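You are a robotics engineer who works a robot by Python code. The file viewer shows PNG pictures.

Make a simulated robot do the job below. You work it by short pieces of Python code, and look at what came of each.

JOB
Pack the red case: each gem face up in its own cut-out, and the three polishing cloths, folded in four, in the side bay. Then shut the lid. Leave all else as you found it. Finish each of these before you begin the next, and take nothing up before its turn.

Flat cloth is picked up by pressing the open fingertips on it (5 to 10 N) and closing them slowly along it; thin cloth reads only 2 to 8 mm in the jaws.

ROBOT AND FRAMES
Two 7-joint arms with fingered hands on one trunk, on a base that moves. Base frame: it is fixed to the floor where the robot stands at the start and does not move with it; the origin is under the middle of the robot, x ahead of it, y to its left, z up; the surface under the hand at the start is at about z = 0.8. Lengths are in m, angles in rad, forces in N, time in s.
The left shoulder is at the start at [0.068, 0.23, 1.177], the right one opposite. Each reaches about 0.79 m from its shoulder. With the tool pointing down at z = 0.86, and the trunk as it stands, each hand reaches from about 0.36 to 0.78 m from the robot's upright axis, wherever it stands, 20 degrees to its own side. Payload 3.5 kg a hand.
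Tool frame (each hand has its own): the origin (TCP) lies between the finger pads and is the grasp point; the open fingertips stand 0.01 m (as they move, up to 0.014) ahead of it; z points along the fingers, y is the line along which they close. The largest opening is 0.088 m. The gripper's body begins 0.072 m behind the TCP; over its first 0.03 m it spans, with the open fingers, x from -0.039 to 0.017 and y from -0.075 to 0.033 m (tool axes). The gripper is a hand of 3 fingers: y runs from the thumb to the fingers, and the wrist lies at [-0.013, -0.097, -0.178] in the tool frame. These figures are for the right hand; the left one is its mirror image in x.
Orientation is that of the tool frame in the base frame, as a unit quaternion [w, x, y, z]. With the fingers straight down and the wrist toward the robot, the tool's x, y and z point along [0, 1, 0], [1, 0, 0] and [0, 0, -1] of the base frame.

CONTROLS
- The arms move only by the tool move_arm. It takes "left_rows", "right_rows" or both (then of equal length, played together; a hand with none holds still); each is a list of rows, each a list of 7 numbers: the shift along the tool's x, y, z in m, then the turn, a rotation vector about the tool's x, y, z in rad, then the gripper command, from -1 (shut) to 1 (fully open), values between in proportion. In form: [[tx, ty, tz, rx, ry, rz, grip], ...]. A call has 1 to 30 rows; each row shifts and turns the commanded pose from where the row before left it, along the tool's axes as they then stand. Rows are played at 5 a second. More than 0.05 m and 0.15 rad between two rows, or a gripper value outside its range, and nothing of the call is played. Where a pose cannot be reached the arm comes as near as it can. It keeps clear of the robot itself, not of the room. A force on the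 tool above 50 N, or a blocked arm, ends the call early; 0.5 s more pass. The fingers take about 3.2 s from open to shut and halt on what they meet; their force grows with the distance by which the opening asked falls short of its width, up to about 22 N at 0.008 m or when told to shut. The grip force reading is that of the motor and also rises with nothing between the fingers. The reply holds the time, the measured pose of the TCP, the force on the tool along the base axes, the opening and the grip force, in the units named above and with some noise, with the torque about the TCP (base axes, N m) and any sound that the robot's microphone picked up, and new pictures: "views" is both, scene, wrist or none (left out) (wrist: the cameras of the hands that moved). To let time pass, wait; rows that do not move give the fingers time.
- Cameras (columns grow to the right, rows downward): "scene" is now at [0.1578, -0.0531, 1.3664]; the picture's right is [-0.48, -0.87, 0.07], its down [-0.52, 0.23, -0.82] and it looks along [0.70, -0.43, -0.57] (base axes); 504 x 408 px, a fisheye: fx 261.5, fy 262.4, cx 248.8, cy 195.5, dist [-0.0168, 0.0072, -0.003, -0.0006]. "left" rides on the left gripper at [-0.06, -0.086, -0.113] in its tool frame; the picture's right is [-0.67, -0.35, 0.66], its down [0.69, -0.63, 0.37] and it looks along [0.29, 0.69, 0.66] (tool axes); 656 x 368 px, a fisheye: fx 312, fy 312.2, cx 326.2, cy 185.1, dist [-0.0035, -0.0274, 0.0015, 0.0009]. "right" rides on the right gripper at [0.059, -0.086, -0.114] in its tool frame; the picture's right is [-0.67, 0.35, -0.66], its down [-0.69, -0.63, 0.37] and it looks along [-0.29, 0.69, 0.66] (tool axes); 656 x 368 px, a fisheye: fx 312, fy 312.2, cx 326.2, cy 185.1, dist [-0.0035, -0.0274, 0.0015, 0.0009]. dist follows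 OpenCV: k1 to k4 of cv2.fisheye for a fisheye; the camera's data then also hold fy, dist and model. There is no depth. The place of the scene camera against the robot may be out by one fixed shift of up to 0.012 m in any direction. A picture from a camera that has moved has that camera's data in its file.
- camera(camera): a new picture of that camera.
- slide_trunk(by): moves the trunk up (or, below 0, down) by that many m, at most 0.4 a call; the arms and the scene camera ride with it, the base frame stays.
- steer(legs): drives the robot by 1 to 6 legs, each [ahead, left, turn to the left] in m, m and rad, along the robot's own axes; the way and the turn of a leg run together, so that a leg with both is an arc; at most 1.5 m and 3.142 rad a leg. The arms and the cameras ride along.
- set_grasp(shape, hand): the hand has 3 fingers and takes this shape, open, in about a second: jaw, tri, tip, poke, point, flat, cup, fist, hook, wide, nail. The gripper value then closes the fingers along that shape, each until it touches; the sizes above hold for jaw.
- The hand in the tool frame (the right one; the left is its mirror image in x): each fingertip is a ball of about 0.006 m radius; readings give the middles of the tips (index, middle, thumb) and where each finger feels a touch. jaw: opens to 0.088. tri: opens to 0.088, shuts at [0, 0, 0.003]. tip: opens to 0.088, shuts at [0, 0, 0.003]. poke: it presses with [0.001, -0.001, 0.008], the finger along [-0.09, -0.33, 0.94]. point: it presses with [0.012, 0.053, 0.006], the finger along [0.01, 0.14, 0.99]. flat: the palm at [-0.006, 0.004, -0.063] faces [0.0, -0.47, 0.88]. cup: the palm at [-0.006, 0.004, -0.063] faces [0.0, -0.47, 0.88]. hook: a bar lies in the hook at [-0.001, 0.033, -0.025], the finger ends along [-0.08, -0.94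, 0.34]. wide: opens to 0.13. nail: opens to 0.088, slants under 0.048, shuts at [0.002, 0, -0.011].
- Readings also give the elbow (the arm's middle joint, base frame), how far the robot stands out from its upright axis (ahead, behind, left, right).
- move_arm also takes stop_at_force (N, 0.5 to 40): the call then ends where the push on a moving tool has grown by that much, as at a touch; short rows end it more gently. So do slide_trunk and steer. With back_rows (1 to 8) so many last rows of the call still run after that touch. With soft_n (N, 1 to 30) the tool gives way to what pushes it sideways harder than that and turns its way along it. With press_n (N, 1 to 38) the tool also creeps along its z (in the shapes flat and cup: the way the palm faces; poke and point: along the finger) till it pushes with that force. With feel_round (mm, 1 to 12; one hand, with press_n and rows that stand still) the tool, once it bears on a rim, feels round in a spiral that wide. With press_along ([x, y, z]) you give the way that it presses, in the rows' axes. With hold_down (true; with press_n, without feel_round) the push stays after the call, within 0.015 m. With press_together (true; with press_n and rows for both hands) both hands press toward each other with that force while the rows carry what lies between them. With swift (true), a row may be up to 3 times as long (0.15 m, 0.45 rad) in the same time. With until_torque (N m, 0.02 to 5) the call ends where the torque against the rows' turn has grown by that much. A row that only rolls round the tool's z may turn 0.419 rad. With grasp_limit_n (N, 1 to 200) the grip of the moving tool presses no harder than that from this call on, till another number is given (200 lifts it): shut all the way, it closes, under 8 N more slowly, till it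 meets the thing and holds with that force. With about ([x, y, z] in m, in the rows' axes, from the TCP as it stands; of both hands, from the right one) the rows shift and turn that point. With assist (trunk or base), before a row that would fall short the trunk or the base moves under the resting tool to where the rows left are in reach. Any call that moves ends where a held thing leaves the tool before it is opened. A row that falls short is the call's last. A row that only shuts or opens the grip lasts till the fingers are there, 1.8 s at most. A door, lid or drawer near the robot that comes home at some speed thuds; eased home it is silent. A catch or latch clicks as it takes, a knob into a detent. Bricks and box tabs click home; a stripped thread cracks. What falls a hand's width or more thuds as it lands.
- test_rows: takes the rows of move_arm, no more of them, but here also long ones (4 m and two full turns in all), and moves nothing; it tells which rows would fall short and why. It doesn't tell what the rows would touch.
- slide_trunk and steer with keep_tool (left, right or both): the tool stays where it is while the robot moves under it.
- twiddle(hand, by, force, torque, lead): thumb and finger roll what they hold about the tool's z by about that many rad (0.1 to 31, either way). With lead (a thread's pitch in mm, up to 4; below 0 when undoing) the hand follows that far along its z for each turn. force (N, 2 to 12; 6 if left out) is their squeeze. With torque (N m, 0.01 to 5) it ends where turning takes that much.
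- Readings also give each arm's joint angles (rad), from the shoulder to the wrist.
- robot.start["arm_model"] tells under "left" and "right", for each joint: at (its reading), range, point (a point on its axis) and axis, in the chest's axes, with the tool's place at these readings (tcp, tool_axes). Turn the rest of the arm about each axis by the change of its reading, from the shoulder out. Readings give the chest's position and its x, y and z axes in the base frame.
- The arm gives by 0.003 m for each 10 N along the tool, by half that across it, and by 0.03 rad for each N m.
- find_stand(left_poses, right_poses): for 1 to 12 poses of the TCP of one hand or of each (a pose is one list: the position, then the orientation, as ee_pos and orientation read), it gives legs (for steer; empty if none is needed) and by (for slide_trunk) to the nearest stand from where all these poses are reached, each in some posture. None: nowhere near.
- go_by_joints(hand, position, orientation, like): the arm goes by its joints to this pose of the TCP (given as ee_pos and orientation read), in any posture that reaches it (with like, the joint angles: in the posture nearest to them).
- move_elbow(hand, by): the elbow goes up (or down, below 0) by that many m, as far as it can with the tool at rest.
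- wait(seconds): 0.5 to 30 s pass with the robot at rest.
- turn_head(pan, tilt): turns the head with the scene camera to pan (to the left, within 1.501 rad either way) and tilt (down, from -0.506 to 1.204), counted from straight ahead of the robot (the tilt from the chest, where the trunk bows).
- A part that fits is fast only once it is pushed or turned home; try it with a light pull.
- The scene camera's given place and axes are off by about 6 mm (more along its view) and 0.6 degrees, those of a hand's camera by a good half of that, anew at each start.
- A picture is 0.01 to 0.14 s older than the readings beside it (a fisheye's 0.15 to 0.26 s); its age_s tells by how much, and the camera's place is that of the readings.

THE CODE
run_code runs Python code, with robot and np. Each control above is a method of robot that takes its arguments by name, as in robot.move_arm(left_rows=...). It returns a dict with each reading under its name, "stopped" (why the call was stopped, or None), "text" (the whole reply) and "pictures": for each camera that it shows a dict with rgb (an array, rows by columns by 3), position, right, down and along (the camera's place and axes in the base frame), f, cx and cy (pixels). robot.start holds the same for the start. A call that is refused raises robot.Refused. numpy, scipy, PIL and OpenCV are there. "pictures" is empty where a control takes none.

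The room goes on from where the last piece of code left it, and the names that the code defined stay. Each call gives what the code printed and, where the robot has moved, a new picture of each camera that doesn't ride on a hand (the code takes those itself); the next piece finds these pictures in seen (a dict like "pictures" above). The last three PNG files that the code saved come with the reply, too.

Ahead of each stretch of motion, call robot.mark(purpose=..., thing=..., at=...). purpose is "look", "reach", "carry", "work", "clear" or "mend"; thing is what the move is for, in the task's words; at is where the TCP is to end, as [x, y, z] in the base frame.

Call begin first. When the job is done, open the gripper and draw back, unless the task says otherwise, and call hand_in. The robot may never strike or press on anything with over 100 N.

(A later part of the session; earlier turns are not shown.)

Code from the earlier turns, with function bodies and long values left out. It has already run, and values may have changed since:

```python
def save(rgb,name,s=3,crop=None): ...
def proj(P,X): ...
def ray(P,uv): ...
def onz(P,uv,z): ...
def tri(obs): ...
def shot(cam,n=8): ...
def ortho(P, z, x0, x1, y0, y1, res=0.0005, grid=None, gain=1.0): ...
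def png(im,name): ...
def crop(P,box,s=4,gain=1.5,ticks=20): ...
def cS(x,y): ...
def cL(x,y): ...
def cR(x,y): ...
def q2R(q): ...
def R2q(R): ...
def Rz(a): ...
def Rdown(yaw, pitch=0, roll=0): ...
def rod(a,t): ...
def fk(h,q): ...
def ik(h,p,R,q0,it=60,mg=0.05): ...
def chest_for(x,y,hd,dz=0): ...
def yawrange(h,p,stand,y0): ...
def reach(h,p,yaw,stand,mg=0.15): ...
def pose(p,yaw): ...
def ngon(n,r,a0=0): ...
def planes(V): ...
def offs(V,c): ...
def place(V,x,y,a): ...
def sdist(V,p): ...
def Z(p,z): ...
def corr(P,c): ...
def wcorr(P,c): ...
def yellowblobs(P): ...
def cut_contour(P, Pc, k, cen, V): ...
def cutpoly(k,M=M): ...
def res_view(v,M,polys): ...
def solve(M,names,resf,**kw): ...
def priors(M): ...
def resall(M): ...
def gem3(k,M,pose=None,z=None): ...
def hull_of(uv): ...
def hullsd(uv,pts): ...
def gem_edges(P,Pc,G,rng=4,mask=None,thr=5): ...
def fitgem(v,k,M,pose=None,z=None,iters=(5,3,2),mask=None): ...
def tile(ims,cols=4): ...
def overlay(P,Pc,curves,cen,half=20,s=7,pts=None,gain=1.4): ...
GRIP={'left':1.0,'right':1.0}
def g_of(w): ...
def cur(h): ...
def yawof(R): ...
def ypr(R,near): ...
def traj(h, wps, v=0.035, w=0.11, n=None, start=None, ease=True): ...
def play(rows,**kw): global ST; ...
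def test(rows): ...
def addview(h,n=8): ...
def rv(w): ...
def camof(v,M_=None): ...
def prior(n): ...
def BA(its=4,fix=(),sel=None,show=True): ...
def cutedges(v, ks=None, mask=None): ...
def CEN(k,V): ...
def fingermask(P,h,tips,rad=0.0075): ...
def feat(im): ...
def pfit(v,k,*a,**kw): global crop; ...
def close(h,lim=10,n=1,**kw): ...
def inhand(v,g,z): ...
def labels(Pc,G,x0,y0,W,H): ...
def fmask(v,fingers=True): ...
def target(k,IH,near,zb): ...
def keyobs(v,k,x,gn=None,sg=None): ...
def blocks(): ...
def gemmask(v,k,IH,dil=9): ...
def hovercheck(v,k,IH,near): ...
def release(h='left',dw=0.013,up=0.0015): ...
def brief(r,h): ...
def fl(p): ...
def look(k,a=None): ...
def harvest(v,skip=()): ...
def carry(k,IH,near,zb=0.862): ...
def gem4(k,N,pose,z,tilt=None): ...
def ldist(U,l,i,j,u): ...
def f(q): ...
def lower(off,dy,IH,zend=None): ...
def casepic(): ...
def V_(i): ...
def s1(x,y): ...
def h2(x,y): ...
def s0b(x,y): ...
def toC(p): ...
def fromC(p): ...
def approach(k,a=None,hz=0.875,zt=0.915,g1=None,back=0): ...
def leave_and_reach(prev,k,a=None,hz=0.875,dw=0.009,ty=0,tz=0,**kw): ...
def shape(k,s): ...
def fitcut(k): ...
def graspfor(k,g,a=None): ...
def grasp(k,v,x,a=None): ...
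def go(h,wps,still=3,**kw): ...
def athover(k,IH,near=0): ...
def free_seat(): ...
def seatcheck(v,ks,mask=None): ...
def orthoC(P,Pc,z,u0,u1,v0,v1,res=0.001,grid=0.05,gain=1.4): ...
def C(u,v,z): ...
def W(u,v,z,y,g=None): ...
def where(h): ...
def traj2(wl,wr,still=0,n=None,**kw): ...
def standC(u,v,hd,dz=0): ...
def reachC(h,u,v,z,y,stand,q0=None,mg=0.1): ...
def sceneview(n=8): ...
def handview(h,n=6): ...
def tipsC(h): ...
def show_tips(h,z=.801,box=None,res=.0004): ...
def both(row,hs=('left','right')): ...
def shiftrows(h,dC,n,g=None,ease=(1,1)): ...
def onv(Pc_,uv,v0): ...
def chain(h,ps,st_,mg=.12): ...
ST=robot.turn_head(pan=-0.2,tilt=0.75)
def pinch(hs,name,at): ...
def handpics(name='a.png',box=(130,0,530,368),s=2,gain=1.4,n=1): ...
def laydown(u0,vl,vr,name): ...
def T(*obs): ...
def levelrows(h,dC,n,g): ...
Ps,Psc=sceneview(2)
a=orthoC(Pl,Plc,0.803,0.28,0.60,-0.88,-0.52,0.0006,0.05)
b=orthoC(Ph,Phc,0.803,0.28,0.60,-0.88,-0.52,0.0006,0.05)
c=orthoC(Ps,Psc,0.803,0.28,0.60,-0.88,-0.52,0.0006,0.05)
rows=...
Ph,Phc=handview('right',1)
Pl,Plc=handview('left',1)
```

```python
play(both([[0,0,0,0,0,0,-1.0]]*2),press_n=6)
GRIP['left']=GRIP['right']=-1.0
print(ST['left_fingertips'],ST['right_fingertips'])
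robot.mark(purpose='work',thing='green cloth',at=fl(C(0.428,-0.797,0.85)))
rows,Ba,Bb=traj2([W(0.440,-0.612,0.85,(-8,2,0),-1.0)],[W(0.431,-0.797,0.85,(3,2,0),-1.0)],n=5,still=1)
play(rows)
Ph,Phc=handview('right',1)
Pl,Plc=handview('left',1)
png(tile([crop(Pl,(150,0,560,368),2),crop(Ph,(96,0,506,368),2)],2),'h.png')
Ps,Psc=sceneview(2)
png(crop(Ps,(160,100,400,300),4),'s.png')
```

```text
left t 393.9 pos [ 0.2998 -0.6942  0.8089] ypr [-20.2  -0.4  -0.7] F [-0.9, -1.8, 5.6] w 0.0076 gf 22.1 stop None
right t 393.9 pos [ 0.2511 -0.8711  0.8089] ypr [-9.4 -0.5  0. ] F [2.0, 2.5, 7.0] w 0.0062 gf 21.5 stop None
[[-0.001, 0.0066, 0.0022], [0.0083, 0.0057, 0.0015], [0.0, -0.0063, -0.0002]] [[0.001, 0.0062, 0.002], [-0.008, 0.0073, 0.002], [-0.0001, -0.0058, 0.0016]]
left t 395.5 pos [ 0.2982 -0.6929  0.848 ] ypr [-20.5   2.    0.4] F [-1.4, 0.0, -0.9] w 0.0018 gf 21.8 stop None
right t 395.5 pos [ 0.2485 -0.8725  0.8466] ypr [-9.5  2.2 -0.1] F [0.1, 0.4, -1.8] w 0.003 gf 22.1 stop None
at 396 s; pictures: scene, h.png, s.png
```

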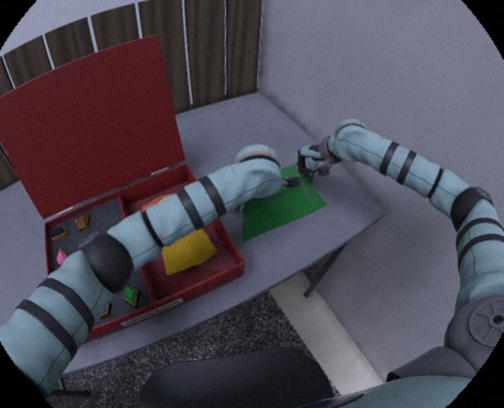

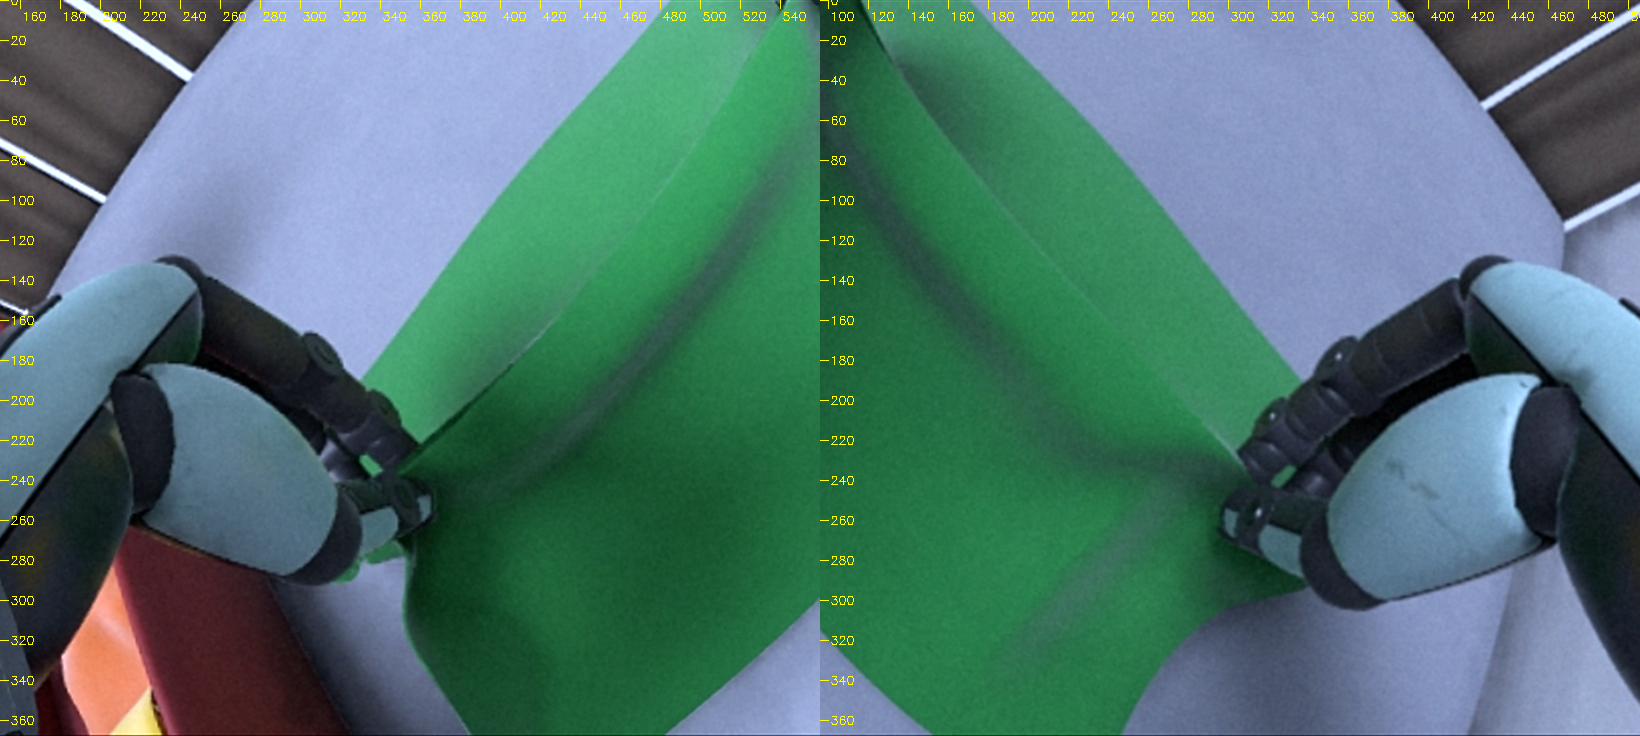

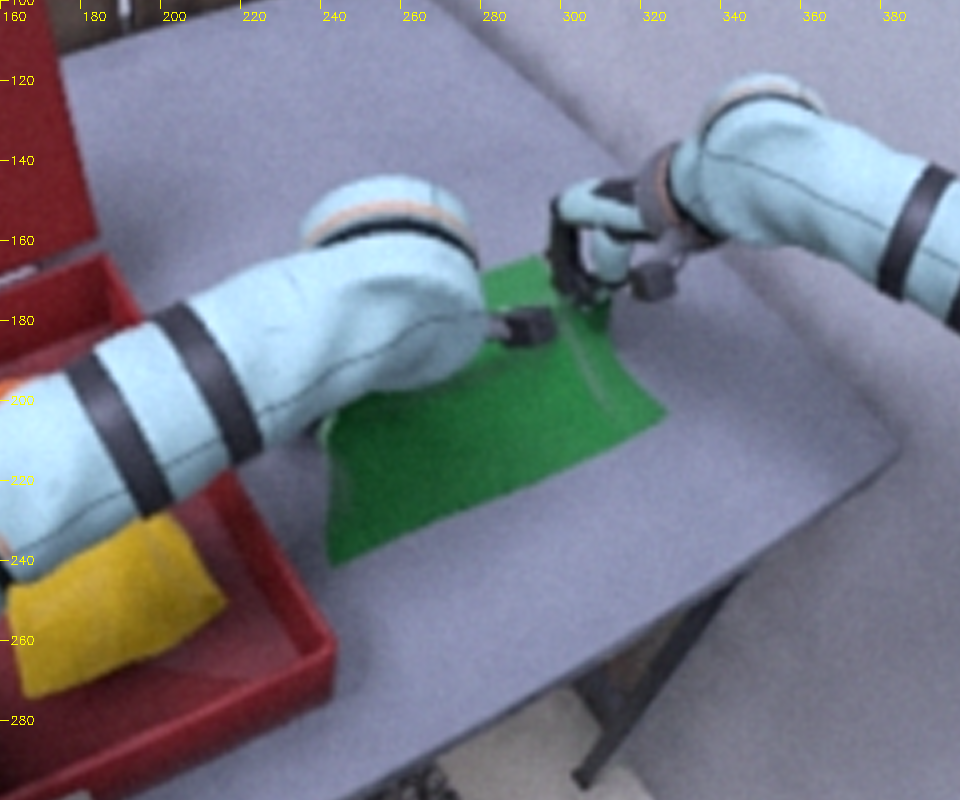

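```python
robot.mark(purpose='work',thing='green cloth',at=fl(C(0.385,-0.799,0.94)))
rows,Ba,Bb=traj2([W(0.425,-0.611,0.90,(-7,6,0),-1.0),W(0.385,-0.610,0.94,(-6,10,0),-1.0)],[W(0.42,-0.798,0.90,(5,6,0),-1.0),W(0.385,-0.799,0.94,(6,10,0),-1.0)],v=0.015,still=3)
t=test(rows);print(t[:30])
play(rows)
Ph,Phc=handview('right',1)
Pl,Plc=handview('left',1)
png(tile([crop(Pl,(150,0,656,368),2),crop(Ph,(0,0,506,368),2)],2),'h.png')
Ps,Psc=sceneview(2)
png(crop(Ps,(160,100,400,300),4),'s.png')
```

```text
every row is in reach
left fin
left t 398.1 pos [ 0.2437 -0.6793  0.9401] ypr [-18.6  10.    0.1] F [-1.4, -2.0, -1.4] w 0.0018 gf 21.7 stop None
right t 398.1 pos [ 0.2021 -0.8635  0.9403] ypr [-6.6 10.   0.2] F [1.4, 4.1, -1.7] w 0.003 gf 21.6 stop None
at 399 s; pictures: scene, s.png
```

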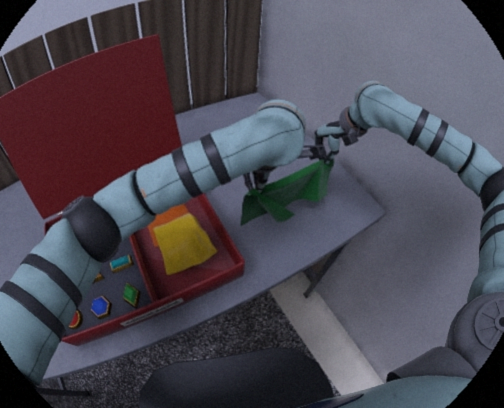

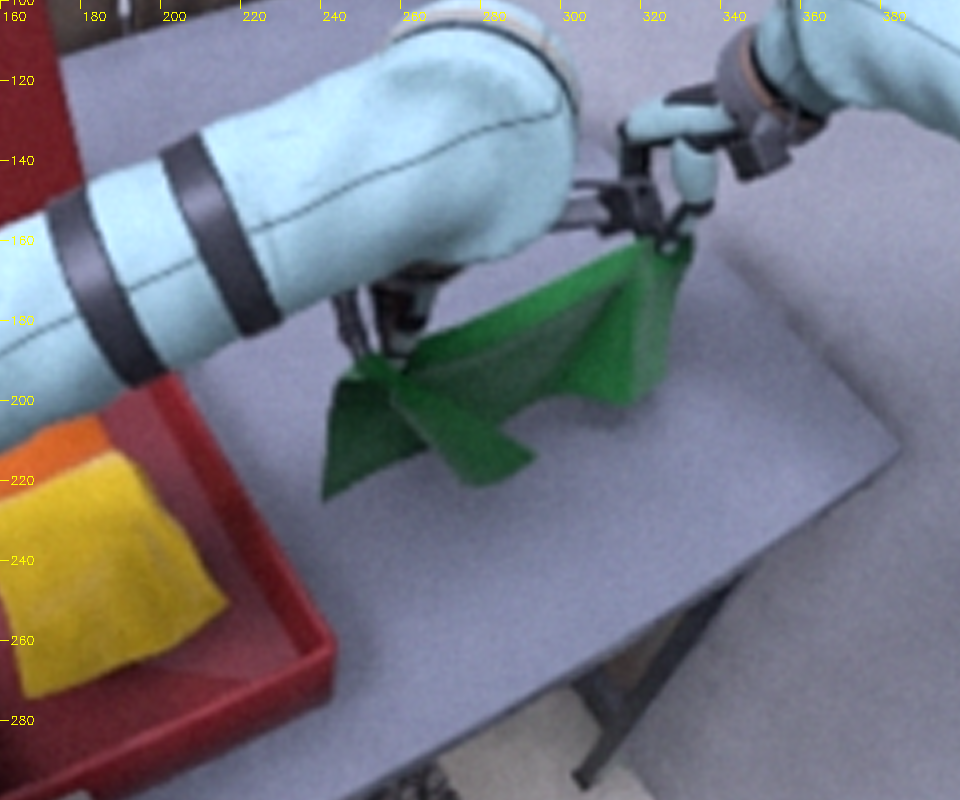

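```python
Ph,Phc=handview('right',2)
Pl,Plc=handview('left',2)
png(crop(Pl,(0,0,656,368),2),'l.png')
png(crop(Ph,(0,0,656,368),2),'r.png')
Ps,Psc=sceneview(3)
png(crop(Ps,(220,140,350,240),8,ticks=10),'s.png')
```

```text
at 399 s; pictures: l.png, r.png, s.png
```

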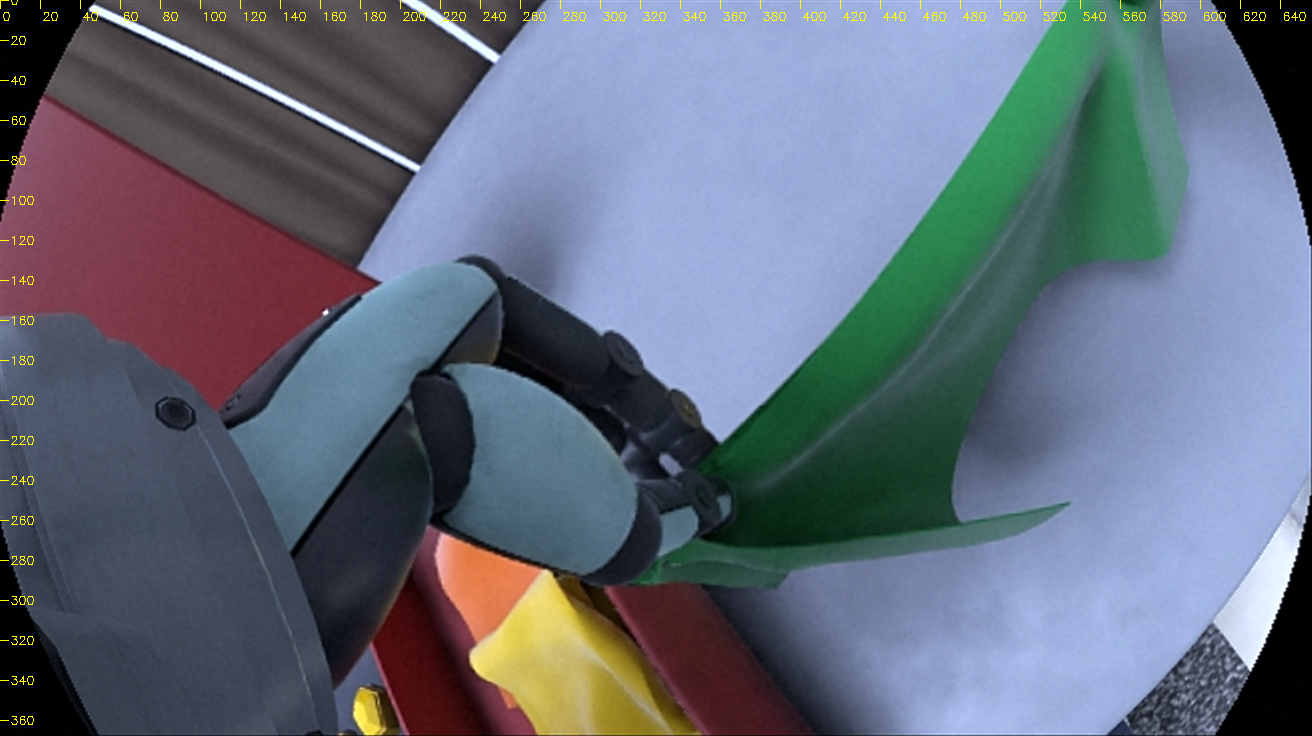

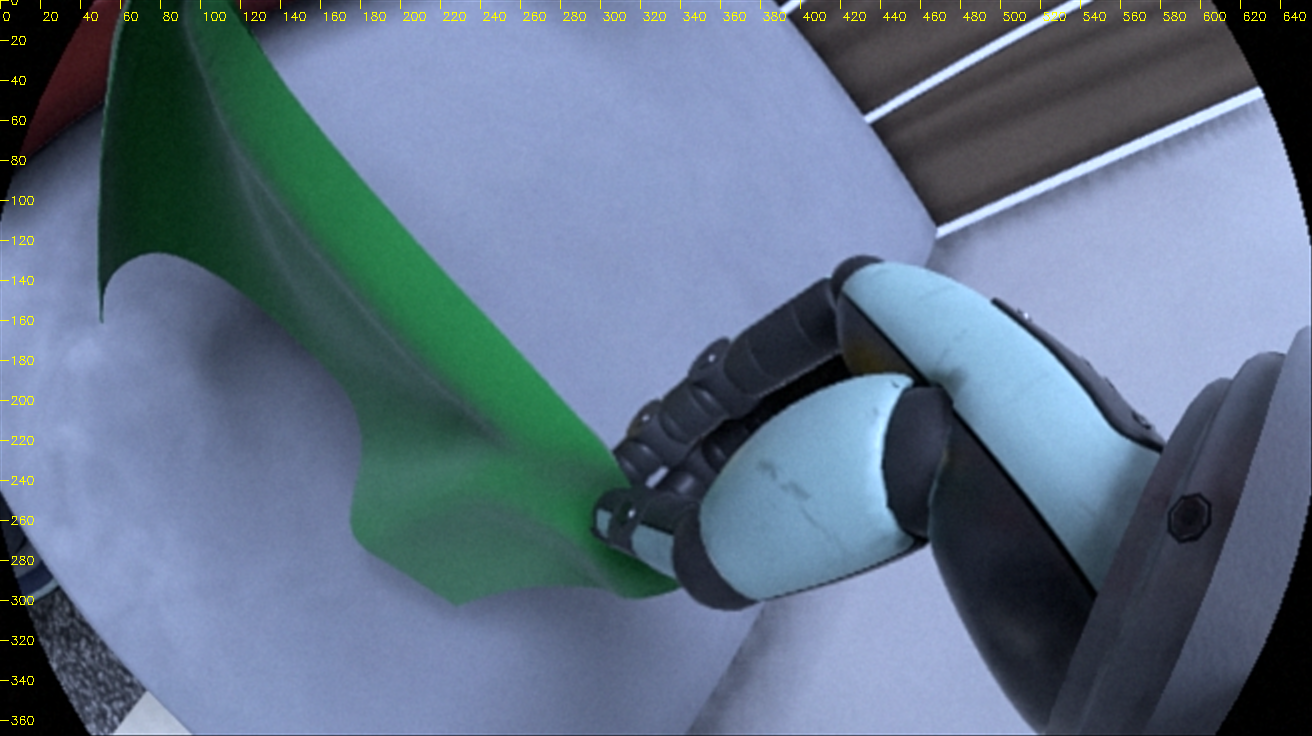

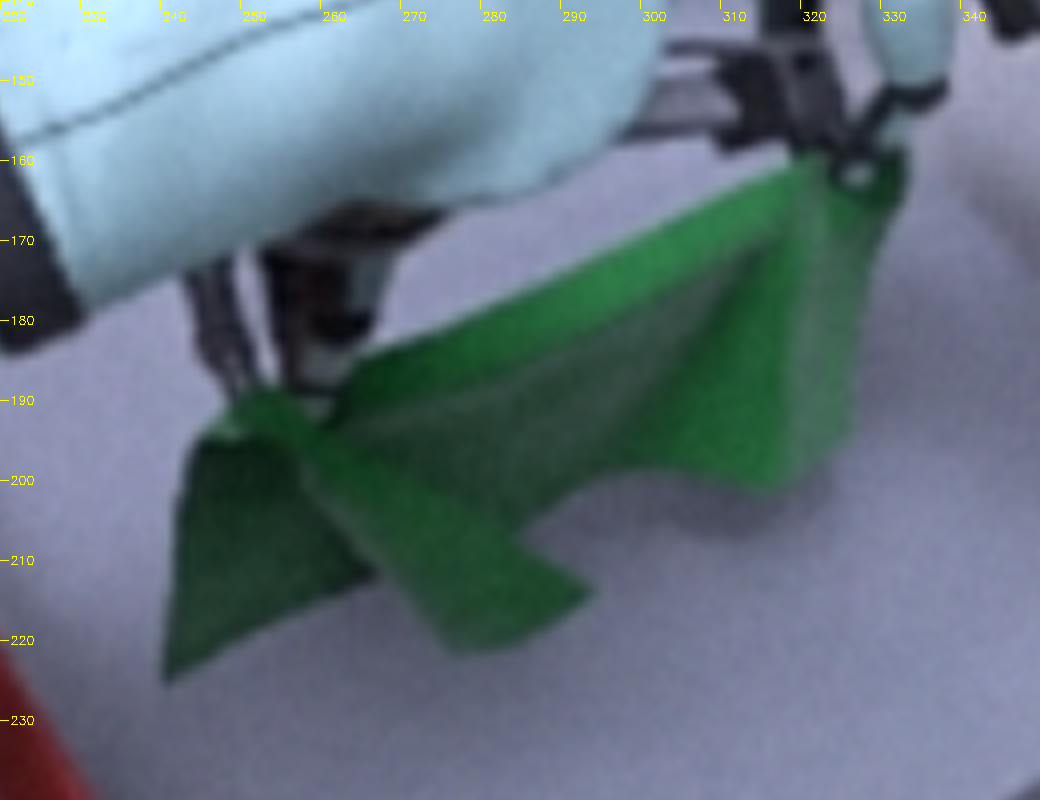

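```python
print('near-left corner',T((Plc,(535,251)),(Phc,(51,161)),(Psc,(294,214))))
print('far-left corner',T((Plc,(388,293)),(Psc,(240.5,225.5))))
print('near-right corner',T((Plc,(594,85)),(Phc,(229,302)),(Psc,(326,195))))
print('bump',T((Plc,(583,127)),(Phc,(177,268)),(Psc,(316,201))))
for y,ro in [(-25,0),(-25,15),(-25,-15),(-35,15),(-35,-15)]:
    R=Rdown(y,10,ro)
    rows,Ba,Bb=traj2([W(0.385,-0.610,0.94,(y,10,ro),-1.0)],[W(0.385,-0.799,0.94,(6,10,0),-1.0)],n=6)
    print(y,ro,'z axis',R[:,2].round(2),'cam',(np.array([0.385,-0.61,0.94])+R@np.array([-0.06,-0.086,-0.113])).round(3),test(rows)[:60].replace('\n',' '))
```

```text
near-left corner (array([ 0.3184, -0.672 ,  0.8892]), [array([-0.8,  1.6]), array([ 1.3, -0.8]), array([0.5, 0. ])])
far-left corner (array([ 0.3793, -0.5735,  0.8355]), [array([0.8, 0.3]), array([-0.2, -0.2])])
near-right corner (array([ 0.3537, -0.8171,  0.8321]), [array([-0.3,  0.6]), array([ 0.1, -0.2]), array([ 0.3, -0.1])])
bump (array([ 0.3432, -0.769 ,  0.8469]), [array([-0.5,  0.2]), array([ 0.3, -1.4]), array([0.5, 0.1])])
-25 0 z axis [-0.16  0.07 -0.98] cam [ 0.301 -0.637  1.066] every row is in reach left fingertips at the last pose, as n
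-25 15 z axis [-0.04  0.31 -0.95] cam [ 0.286 -0.66   1.047] every row is in reach left fingertips at the last pose, as n
-25 -15 z axis [-0.26 -0.16 -0.95] cam [ 0.316 -0.609  1.078] every row is in reach left fingertips at the last pose, as n
-35 15 z axis [ 0.01  0.31 -0.95] cam [ 0.279 -0.642  1.047] every row is in reach left fingertips at the last pose, as n
-35 -15 z axis [-0.29 -0.12 -0.95] cam [ 0.317 -0.597  1.078] every row is in reach left fingertips at the last pose, as n
at 399 s; pictures: scene
```

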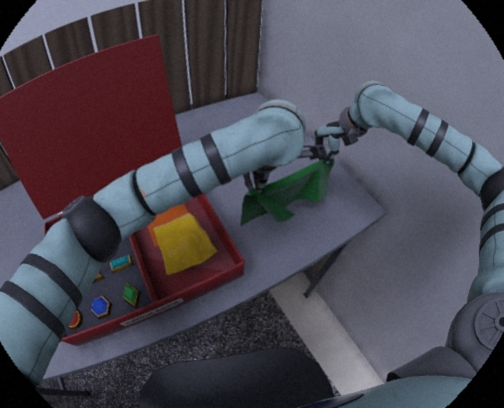

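```python
robot.mark(purpose='mend',thing='green cloth',at=fl(C(0.385,-0.607,0.94)))
rows,Ba,Bb=traj2([W(0.385,-0.607,0.94,(-38,8,18),-1.0)],[W(0.385,-0.799,0.94,(6,10,0),-1.0)],n=8,still=3)
t=test({'left':rows['left']});print(t[:30])
play({'left':rows['left']})
Ph,Phc=handview('right',1)
Pl,Plc=handview('left',1)
png(crop(Pl,(0,0,656,368),2),'l.png')
png(crop(Ph,(0,0,656,368),2),'r.png')
Ps,Psc=sceneview(2)
png(crop(Ps,(220,140,350,240),8,ticks=10),'s.png')
```

```text
every row is in reach
left fin
left t 401.6 pos [ 0.2441 -0.6767  0.9405] ypr [-50.3   8.2  17.8] F [-2.3, -5.3, -1.4] w 0.0016 gf 21.9 stop None
at 402 s; pictures: scene, l.png, r.png, s.png
```

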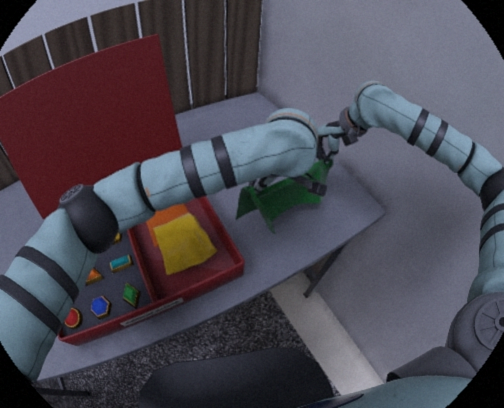

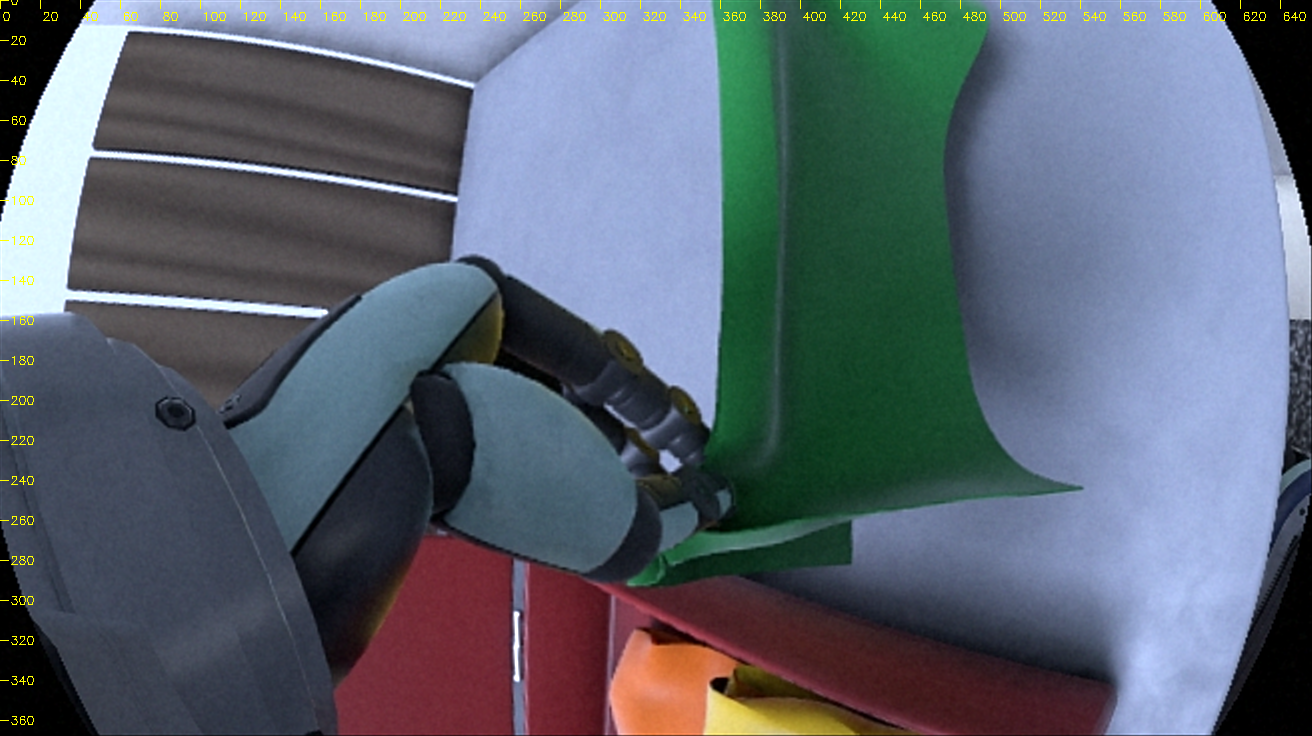

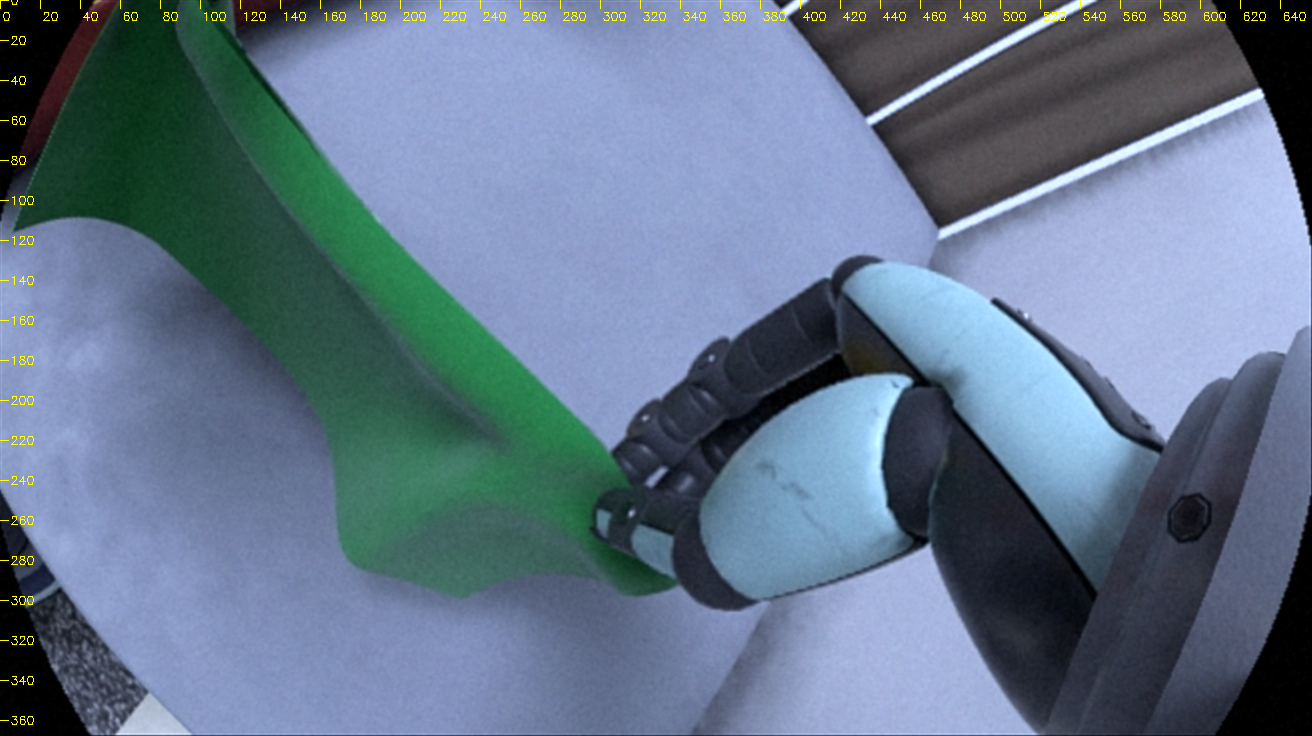

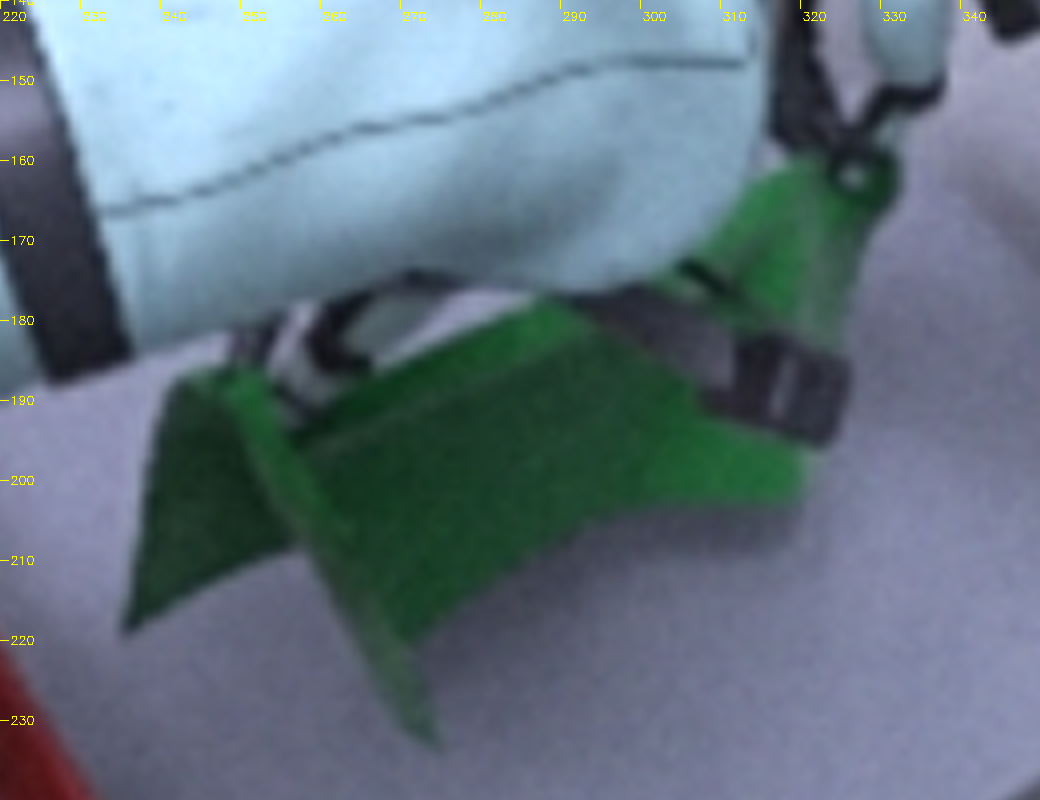

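```python
from scipy.spatial.transform import Rotation as Rot
def tilt(y,dp):
    R=Rot.from_rotvec([0,np.radians(dp),0]).as_matrix()@Rdown(*y)
    return tuple(np.round(ypr(R),1))
print(tilt((0,0,0),10))
L=[(0.391,-0.610,0.912,tilt((-38,8,18),2)),(0.425,-0.611,0.884,tilt((-38,8,18),6)),(0.47,-0.611,0.85,tilt((-36,8,16),11)),(0.508,-0.611,0.825,tilt((-34,8,14),15))]
Rr=[(0.391,-0.799,0.912,(6,12,0)),(0.425,-0.799,0.884,(6,16,0)),(0.47,-0.799,0.85,(6,21,0)),(0.508,-0.799,0.824,(6,25,0))]
for a,b in zip(L,Rr):
    Ra,Rb=Rdown(*a[3]),Rdown(*b[3]); pa,pb=np.array(a[:3]),np.array(b[:3])
    print(a[3],'Lcam',(pa+Ra@[-0.06,-0.086,-0.113]).round(3),'Lwrist',(pa+Ra@[0.013,-0.097,-0.178]).round(3),'Rcam',(pb+Rb@[0.059,-0.086,-0.114]).round(3),'Rwrist',(pb+Rb@[-0.013,-0.097,-0.178]).round(3))
rows,Ba,Bb=traj2([W(*a,-1.0) for a in L],[W(*b,-1.0) for b in Rr],v=0.015,still=2)
print(len(rows['left']),test(rows)[:300])
```

```text
Traceback (most recent call last):
  File "code125", line 6, in <module>
    print(tilt((0,0,0),10))
          ~~~~^^^^^^^^^^^^
  File "code125", line 5, in tilt
    return tuple(np.round(ypr(R),1))
                          ~~~^^^
TypeError: ypr() missing 1 required positional argument: 'near'
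at 402 s; pictures: none, as the robot has not moved
```

```python
def tilt(y,dp):
    R=Rot.from_rotvec([0,np.radians(dp),0]).as_matrix()@Rdown(*y)
    return tuple(float(x) for x in np.round(ypr(R,y[0]),1))
print(tilt((0,0,0),10))
L=[(0.391,-0.610,0.912,tilt((-38,8,18),2)),(0.425,-0.611,0.884,tilt((-38,8,18),6)),(0.47,-0.611,0.85,tilt((-36,8,16),11)),(0.508,-0.611,0.825,tilt((-34,8,14),15))]
Rr=[(0.391,-0.799,0.912,(6,12,0)),(0.425,-0.799,0.884,(6,16,0)),(0.47,-0.799,0.85,(6,21,0)),(0.508,-0.799,0.824,(6,25,0))]
for a,b in zip(L,Rr):
    Ra,Rb=Rdown(*a[3]),Rdown(*b[3]); pa,pb=np.array(a[:3]),np.array(b[:3])
    print(a[3],'Lcam',(pa+Ra@[-0.06,-0.086,-0.113]).round(3),'Lwrist',(pa+Ra@[0.013,-0.097,-0.178]).round(3),'Rcam',(pb+Rb@[0.059,-0.086,-0.114]).round(3),'Rwrist',(pb+Rb@[-0.013,-0.097,-0.178]).round(3))
rows,Ba,Bb=traj2([W(*a,-1.0) for a in L],[W(*b,-1.0) for b in Rr],v=0.015,still=2)
print(len(rows['left']),test(rows)[:300])
```

```text
(0.0, 10.0, 0.0)
(-38.2, 9.6, 16.8) Lcam [ 0.281 -0.638  1.016] Lwrist [ 0.315 -0.599  1.1  ] Rcam [ 0.325 -0.747  1.041] Rwrist [ 0.335 -0.818  1.106]
(-38.7, 12.7, 14.2) Lcam [ 0.322 -0.639  0.995] Lwrist [ 0.362 -0.6    1.077] Rcam [ 0.368 -0.746  1.017] Rwrist [ 0.382 -0.817  1.082]
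(-37.5, 16.8, 9.3) Lcam [ 0.381 -0.64   0.972] Lwrist [ 0.427 -0.598  1.048] Rcam [ 0.425 -0.744  0.987] Rwrist [ 0.445 -0.815  1.051]
(-36.2, 20.3, 5.1) Lcam [ 0.432 -0.642  0.955] Lwrist [ 0.483 -0.596  1.026] Rcam [ 0.472 -0.743  0.964] Rwrist [ 0.497 -0.813  1.026]
16 left hand would fall short: row 13 (row 13: the arm is stretched; short by 0.011 m and 0.017 rad; the last pose is in reach with the trunk moved by -0.15 m; with assist the robot looks for a place from which the rows are in reach)
right hand would fall short: row 14 (row 14: the arm is stretched; sh
at 402 s; pictures: scene
```

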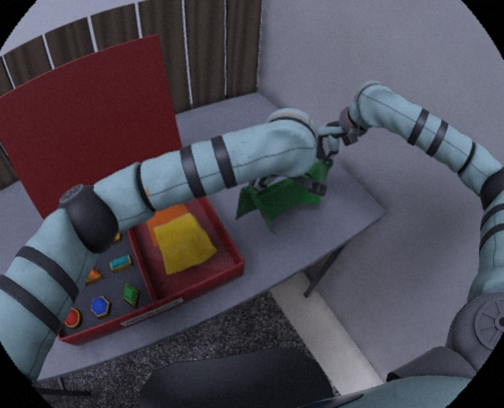

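```python
L=[(0.345,-0.610,0.935,(-38,8,18)),(0.338,-0.610,0.913,tilt((-38,8,18),2)),(0.372,-0.611,0.884,tilt((-38,8,18),5)),(0.417,-0.611,0.85,tilt((-36,8,16),9)),(0.455,-0.611,0.825,tilt((-34,8,14),12))]
Rr=[(0.345,-0.799,0.935,(6,10,0)),(0.338,-0.799,0.913,(6,12,0)),(0.372,-0.799,0.884,(6,15,0)),(0.417,-0.799,0.85,(6,19,0)),(0.455,-0.799,0.824,(6,22,0))]
rows,Ba,Bb=traj2([W(*a,-1.0) for a in L],[W(*b,-1.0) for b in Rr],v=0.013,still=2)
t=test(rows);print(len(rows['left']),t[:300])
if t.startswith('every'):
    robot.mark(purpose='work',thing='green cloth',at=fl(C(0.455,-0.799,0.824)))
    play(rows)
    Ph,Phc=handview('right',1)
    Pl,Plc=handview('left',1)
    png(crop(Pl,(0,0,656,368),2),'l.png')
    png(crop(Ph,(0,0,656,368),2),'r.png')
    Ps,Psc=sceneview(2)
    png(orthoC(Ps,Psc,0.804,0.28,0.60,-0.90,-0.52,0.0005,0.05),'o.png')
```

```text
21 every row is in reach
left fingertips at the last pose, as now bent (base frame): [[0.313, -0.702, 0.819], [0.323, -0.69, 0.822], [0.309, -0.693, 0.824]]
right fingertips at the last pose, as now bent (base frame): [[0.276, -0.877, 0.819], [0.274, -0.891, 0.82], [0.266, -0.88, 0.825]]
left t 406.1 pos [ 0.3123 -0.6956  0.8255] ypr [-48.1  17.5   6.9] F [-2.0, -2.9, -0.4] w 0.0016 gf 22.1 stop None
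right t 406.1 pos [ 0.2714 -0.8796  0.8245] ypr [-6.2 22.   0.2] F [0.4, 7.3, -0.5] w 0.0028 gf 21.9 stop None
at 406 s; pictures: scene, l.png, r.png, o.png
```

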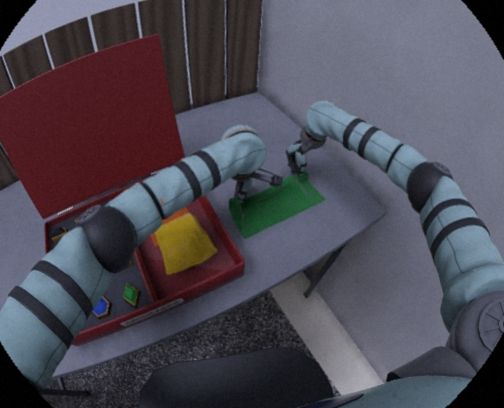

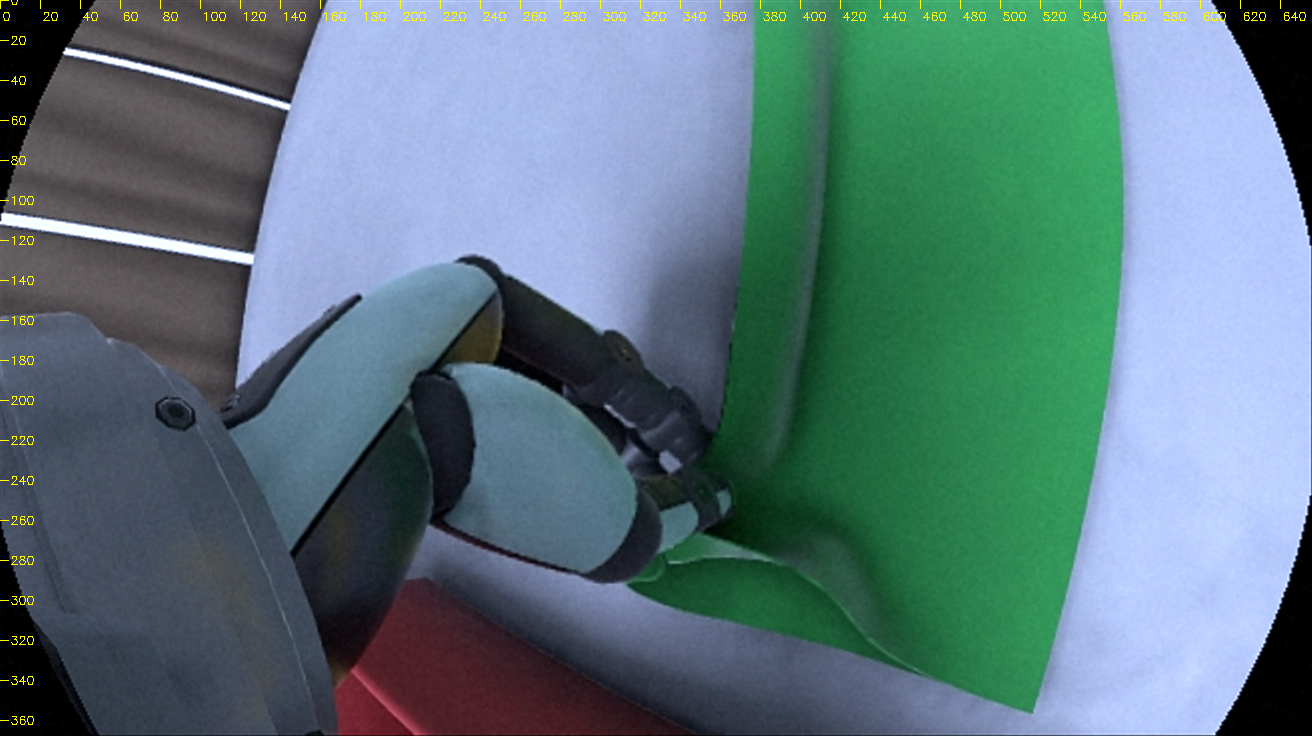

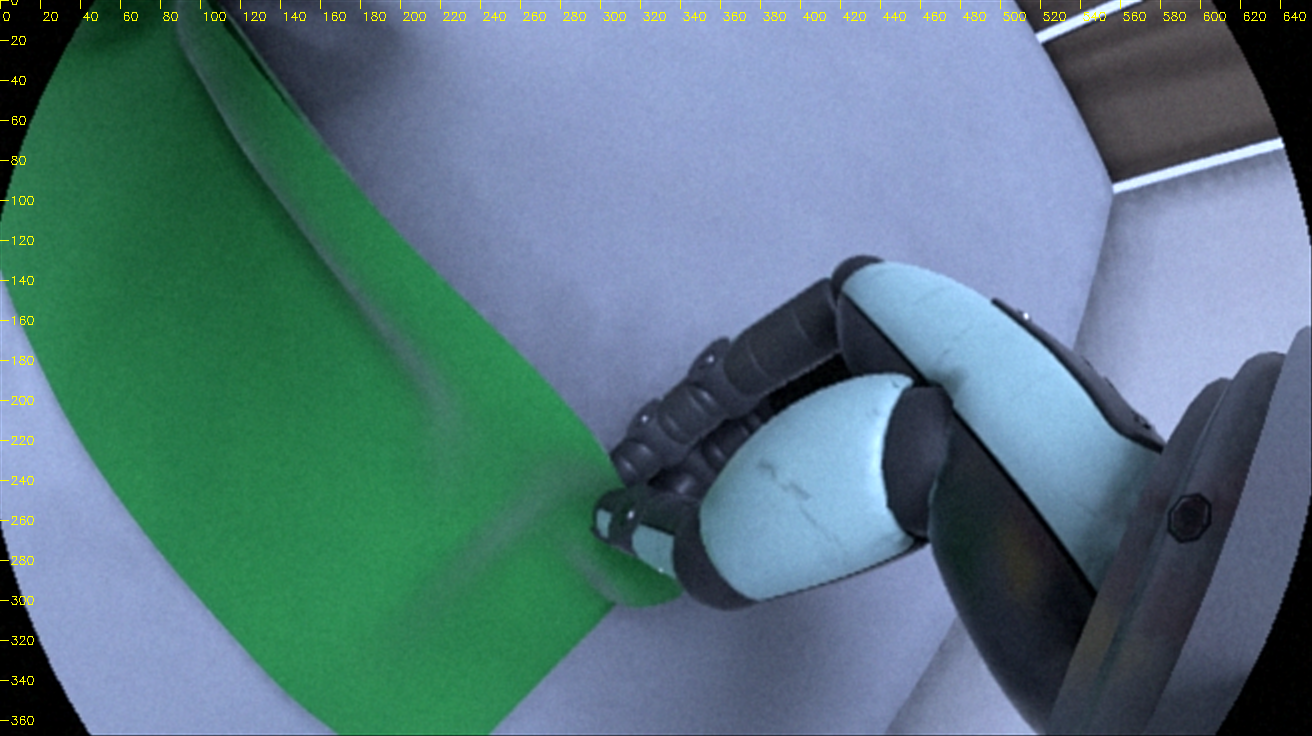

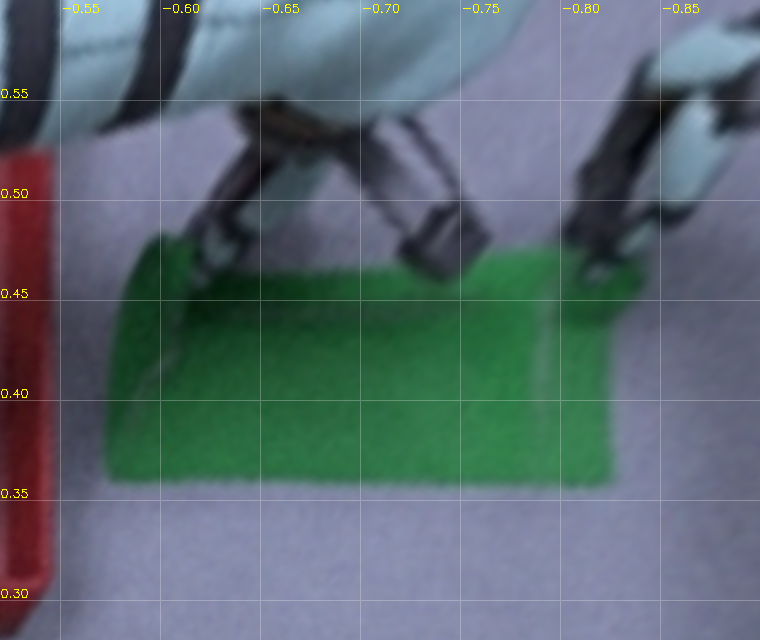

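```python
robot.mark(purpose='clear',thing='green cloth',at=fl(C(0.468,-0.80,0.875)))
play(both([[0,0,0,0,0,0,g_of(0.034)]]))
rows,Ba,Bb=traj2([W(0.468,-0.611,0.838,(-33,14,6),g_of(0.048)),W(0.468,-0.605,0.885,(-24,10,3),g_of(0.06))],[W(0.468,-0.80,0.836,(7,18,0),g_of(0.048)),W(0.466,-0.80,0.877,(14,13,0),g_of(0.06))],v=0.015,still=2)
t=test(rows);print(t[:30])
play(rows)
Ph,Phc=handview('right',2)
Pl,Plc=handview('left',2)
Ps,Psc=sceneview(3)
a=orthoC(Pl,Plc,0.804,0.30,0.55,-0.88,-0.52,0.0006,0.05)
b=orthoC(Ph,Phc,0.804,0.30,0.55,-0.88,-0.52,0.0006,0.05)
c=orthoC(Ps,Psc,0.804,0.30,0.55,-0.88,-0.52,0.0006,0.05)
png(tile([a,b,c,c*0],2),'o.png')
```

```text
left t 407.7 pos [ 0.3125 -0.6959  0.8255] ypr [-48.1  17.6   6.9] F [0.1, 1.1, -2.2] w 0.034 gf 0.0 stop None
right t 407.7 pos [ 0.2712 -0.8796  0.8245] ypr [-6.3 22.1  0.3] F [-0.4, 2.5, -1.0] w 0.032 gf 0.0 stop None
every row is in reach
left fin
left t 409.2 pos [ 0.3269 -0.6906  0.8839] ypr [-36.6  10.3   3.1] F [-1.4, 1.2, -2.6] w 0.0605 gf 0.1 stop None
right t 409.2 pos [ 0.2821 -0.8826  0.8761] ypr [ 1.5 13.1 -0.4] F [-0.9, 1.3, -0.9] w 0.0607 gf 0.2 stop None
at 409 s; pictures: scene, o.png
```

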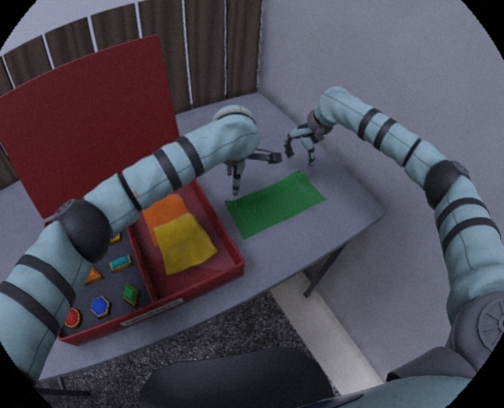

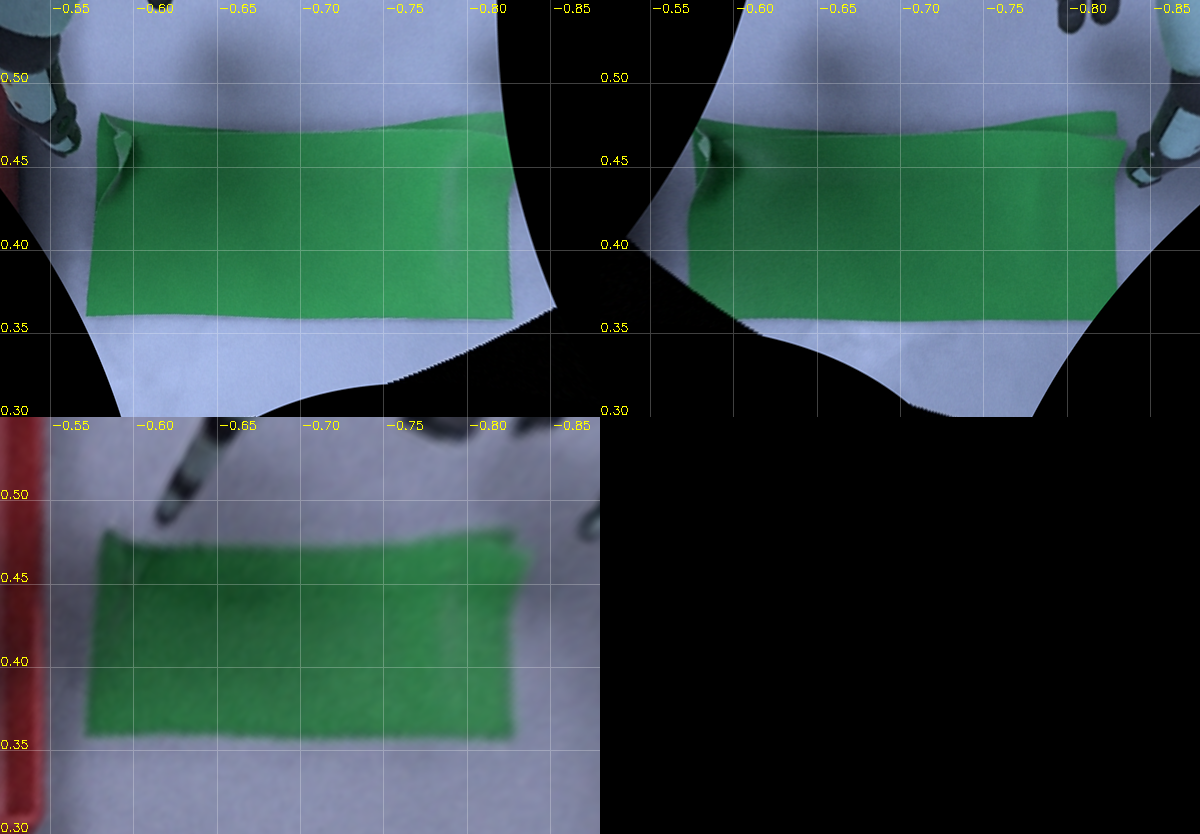

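```python
wl=[W(0.455,-0.55,0.955,(-16,8,0),1.0),W(0.43,-0.36,0.98,(-10,6,0),1.0),W(0.41,-0.20,0.985,(-8,4,0),1.0)]
wr=[W(0.455,-0.785,0.89,(37,8,0),1.0),W(0.43,-0.735,0.875,(72,2,0),1.0),W(0.418,-0.704,0.845,(89,-0.5,0),1.0),W(0.417,-0.702,0.82,(90,-0.5,0),1.0)]
rows,Ba,Bb=traj2(wl,wr,still=1)
t=test(rows);print(t[:30], min(np.linalg.norm(a[:3]-b[:3]) for a,b in zip(Ba,Bb)))
if t.startswith('every'):
    robot.mark(purpose='reach',thing='green cloth',at=fl(C(0.417,-0.702,0.82)))
    play(rows)
    print(where('right'))
    pinch(['right'],'green cloth',C(0.417,-0.702,0.81))
    Ph,Phc=handview('right',2)
    png(crop(Ph,(0,0,656,368),2),'h.png')
    Ps,Psc=sceneview(2)
    png(crop(Ps,(220,140,350,260),7,ticks=10),'s.png')
```

```text
every row is in reach
left fin 0.20303681516960395
left t 413.0 pos [ 0.3581 -0.2834  0.9851] ypr [-20.6   4.    0. ] F [-1.5, 0.6, -0.9] w 0.0823 gf 0.0 stop None
right t 413.0 pos [ 0.2558 -0.7751  0.8198] ypr [77.3 -0.3  0.2] F [0.9, 0.5, -0.5] w 0.0867 gf 0.0 stop None
(array([ 0.4174, -0.7014,  0.8198]), array([89.7481, -0.3289,  0.152 ]))
right t 414.2 pos [ 0.2555 -0.7744  0.8085] ypr [77.3 -0.9 -0. ] F [0.5, -0.3, 7.2] w 0.0867 gf 0.0 stop None
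right t 416.6 pos [ 0.2554 -0.7751  0.8097] ypr [77.3 -0.2  0.1] F [0.2, -0.1, 4.2] w 0.0471 gf 21.2 stop None
right t 418.1 pos [ 0.2564 -0.7745  0.8097] ypr [77.3 -0.3  0.2] F [0.9, 1.1, 7.7] w 0.0122 gf 22.0 stop None
[[[0.0045, 0.0118, 0.0027], [-0.0088, 0.0122, 0.0031], [0.0023, -0.0021, -0.0013]]]
at 418 s; pictures: scene, h.png, s.png
```

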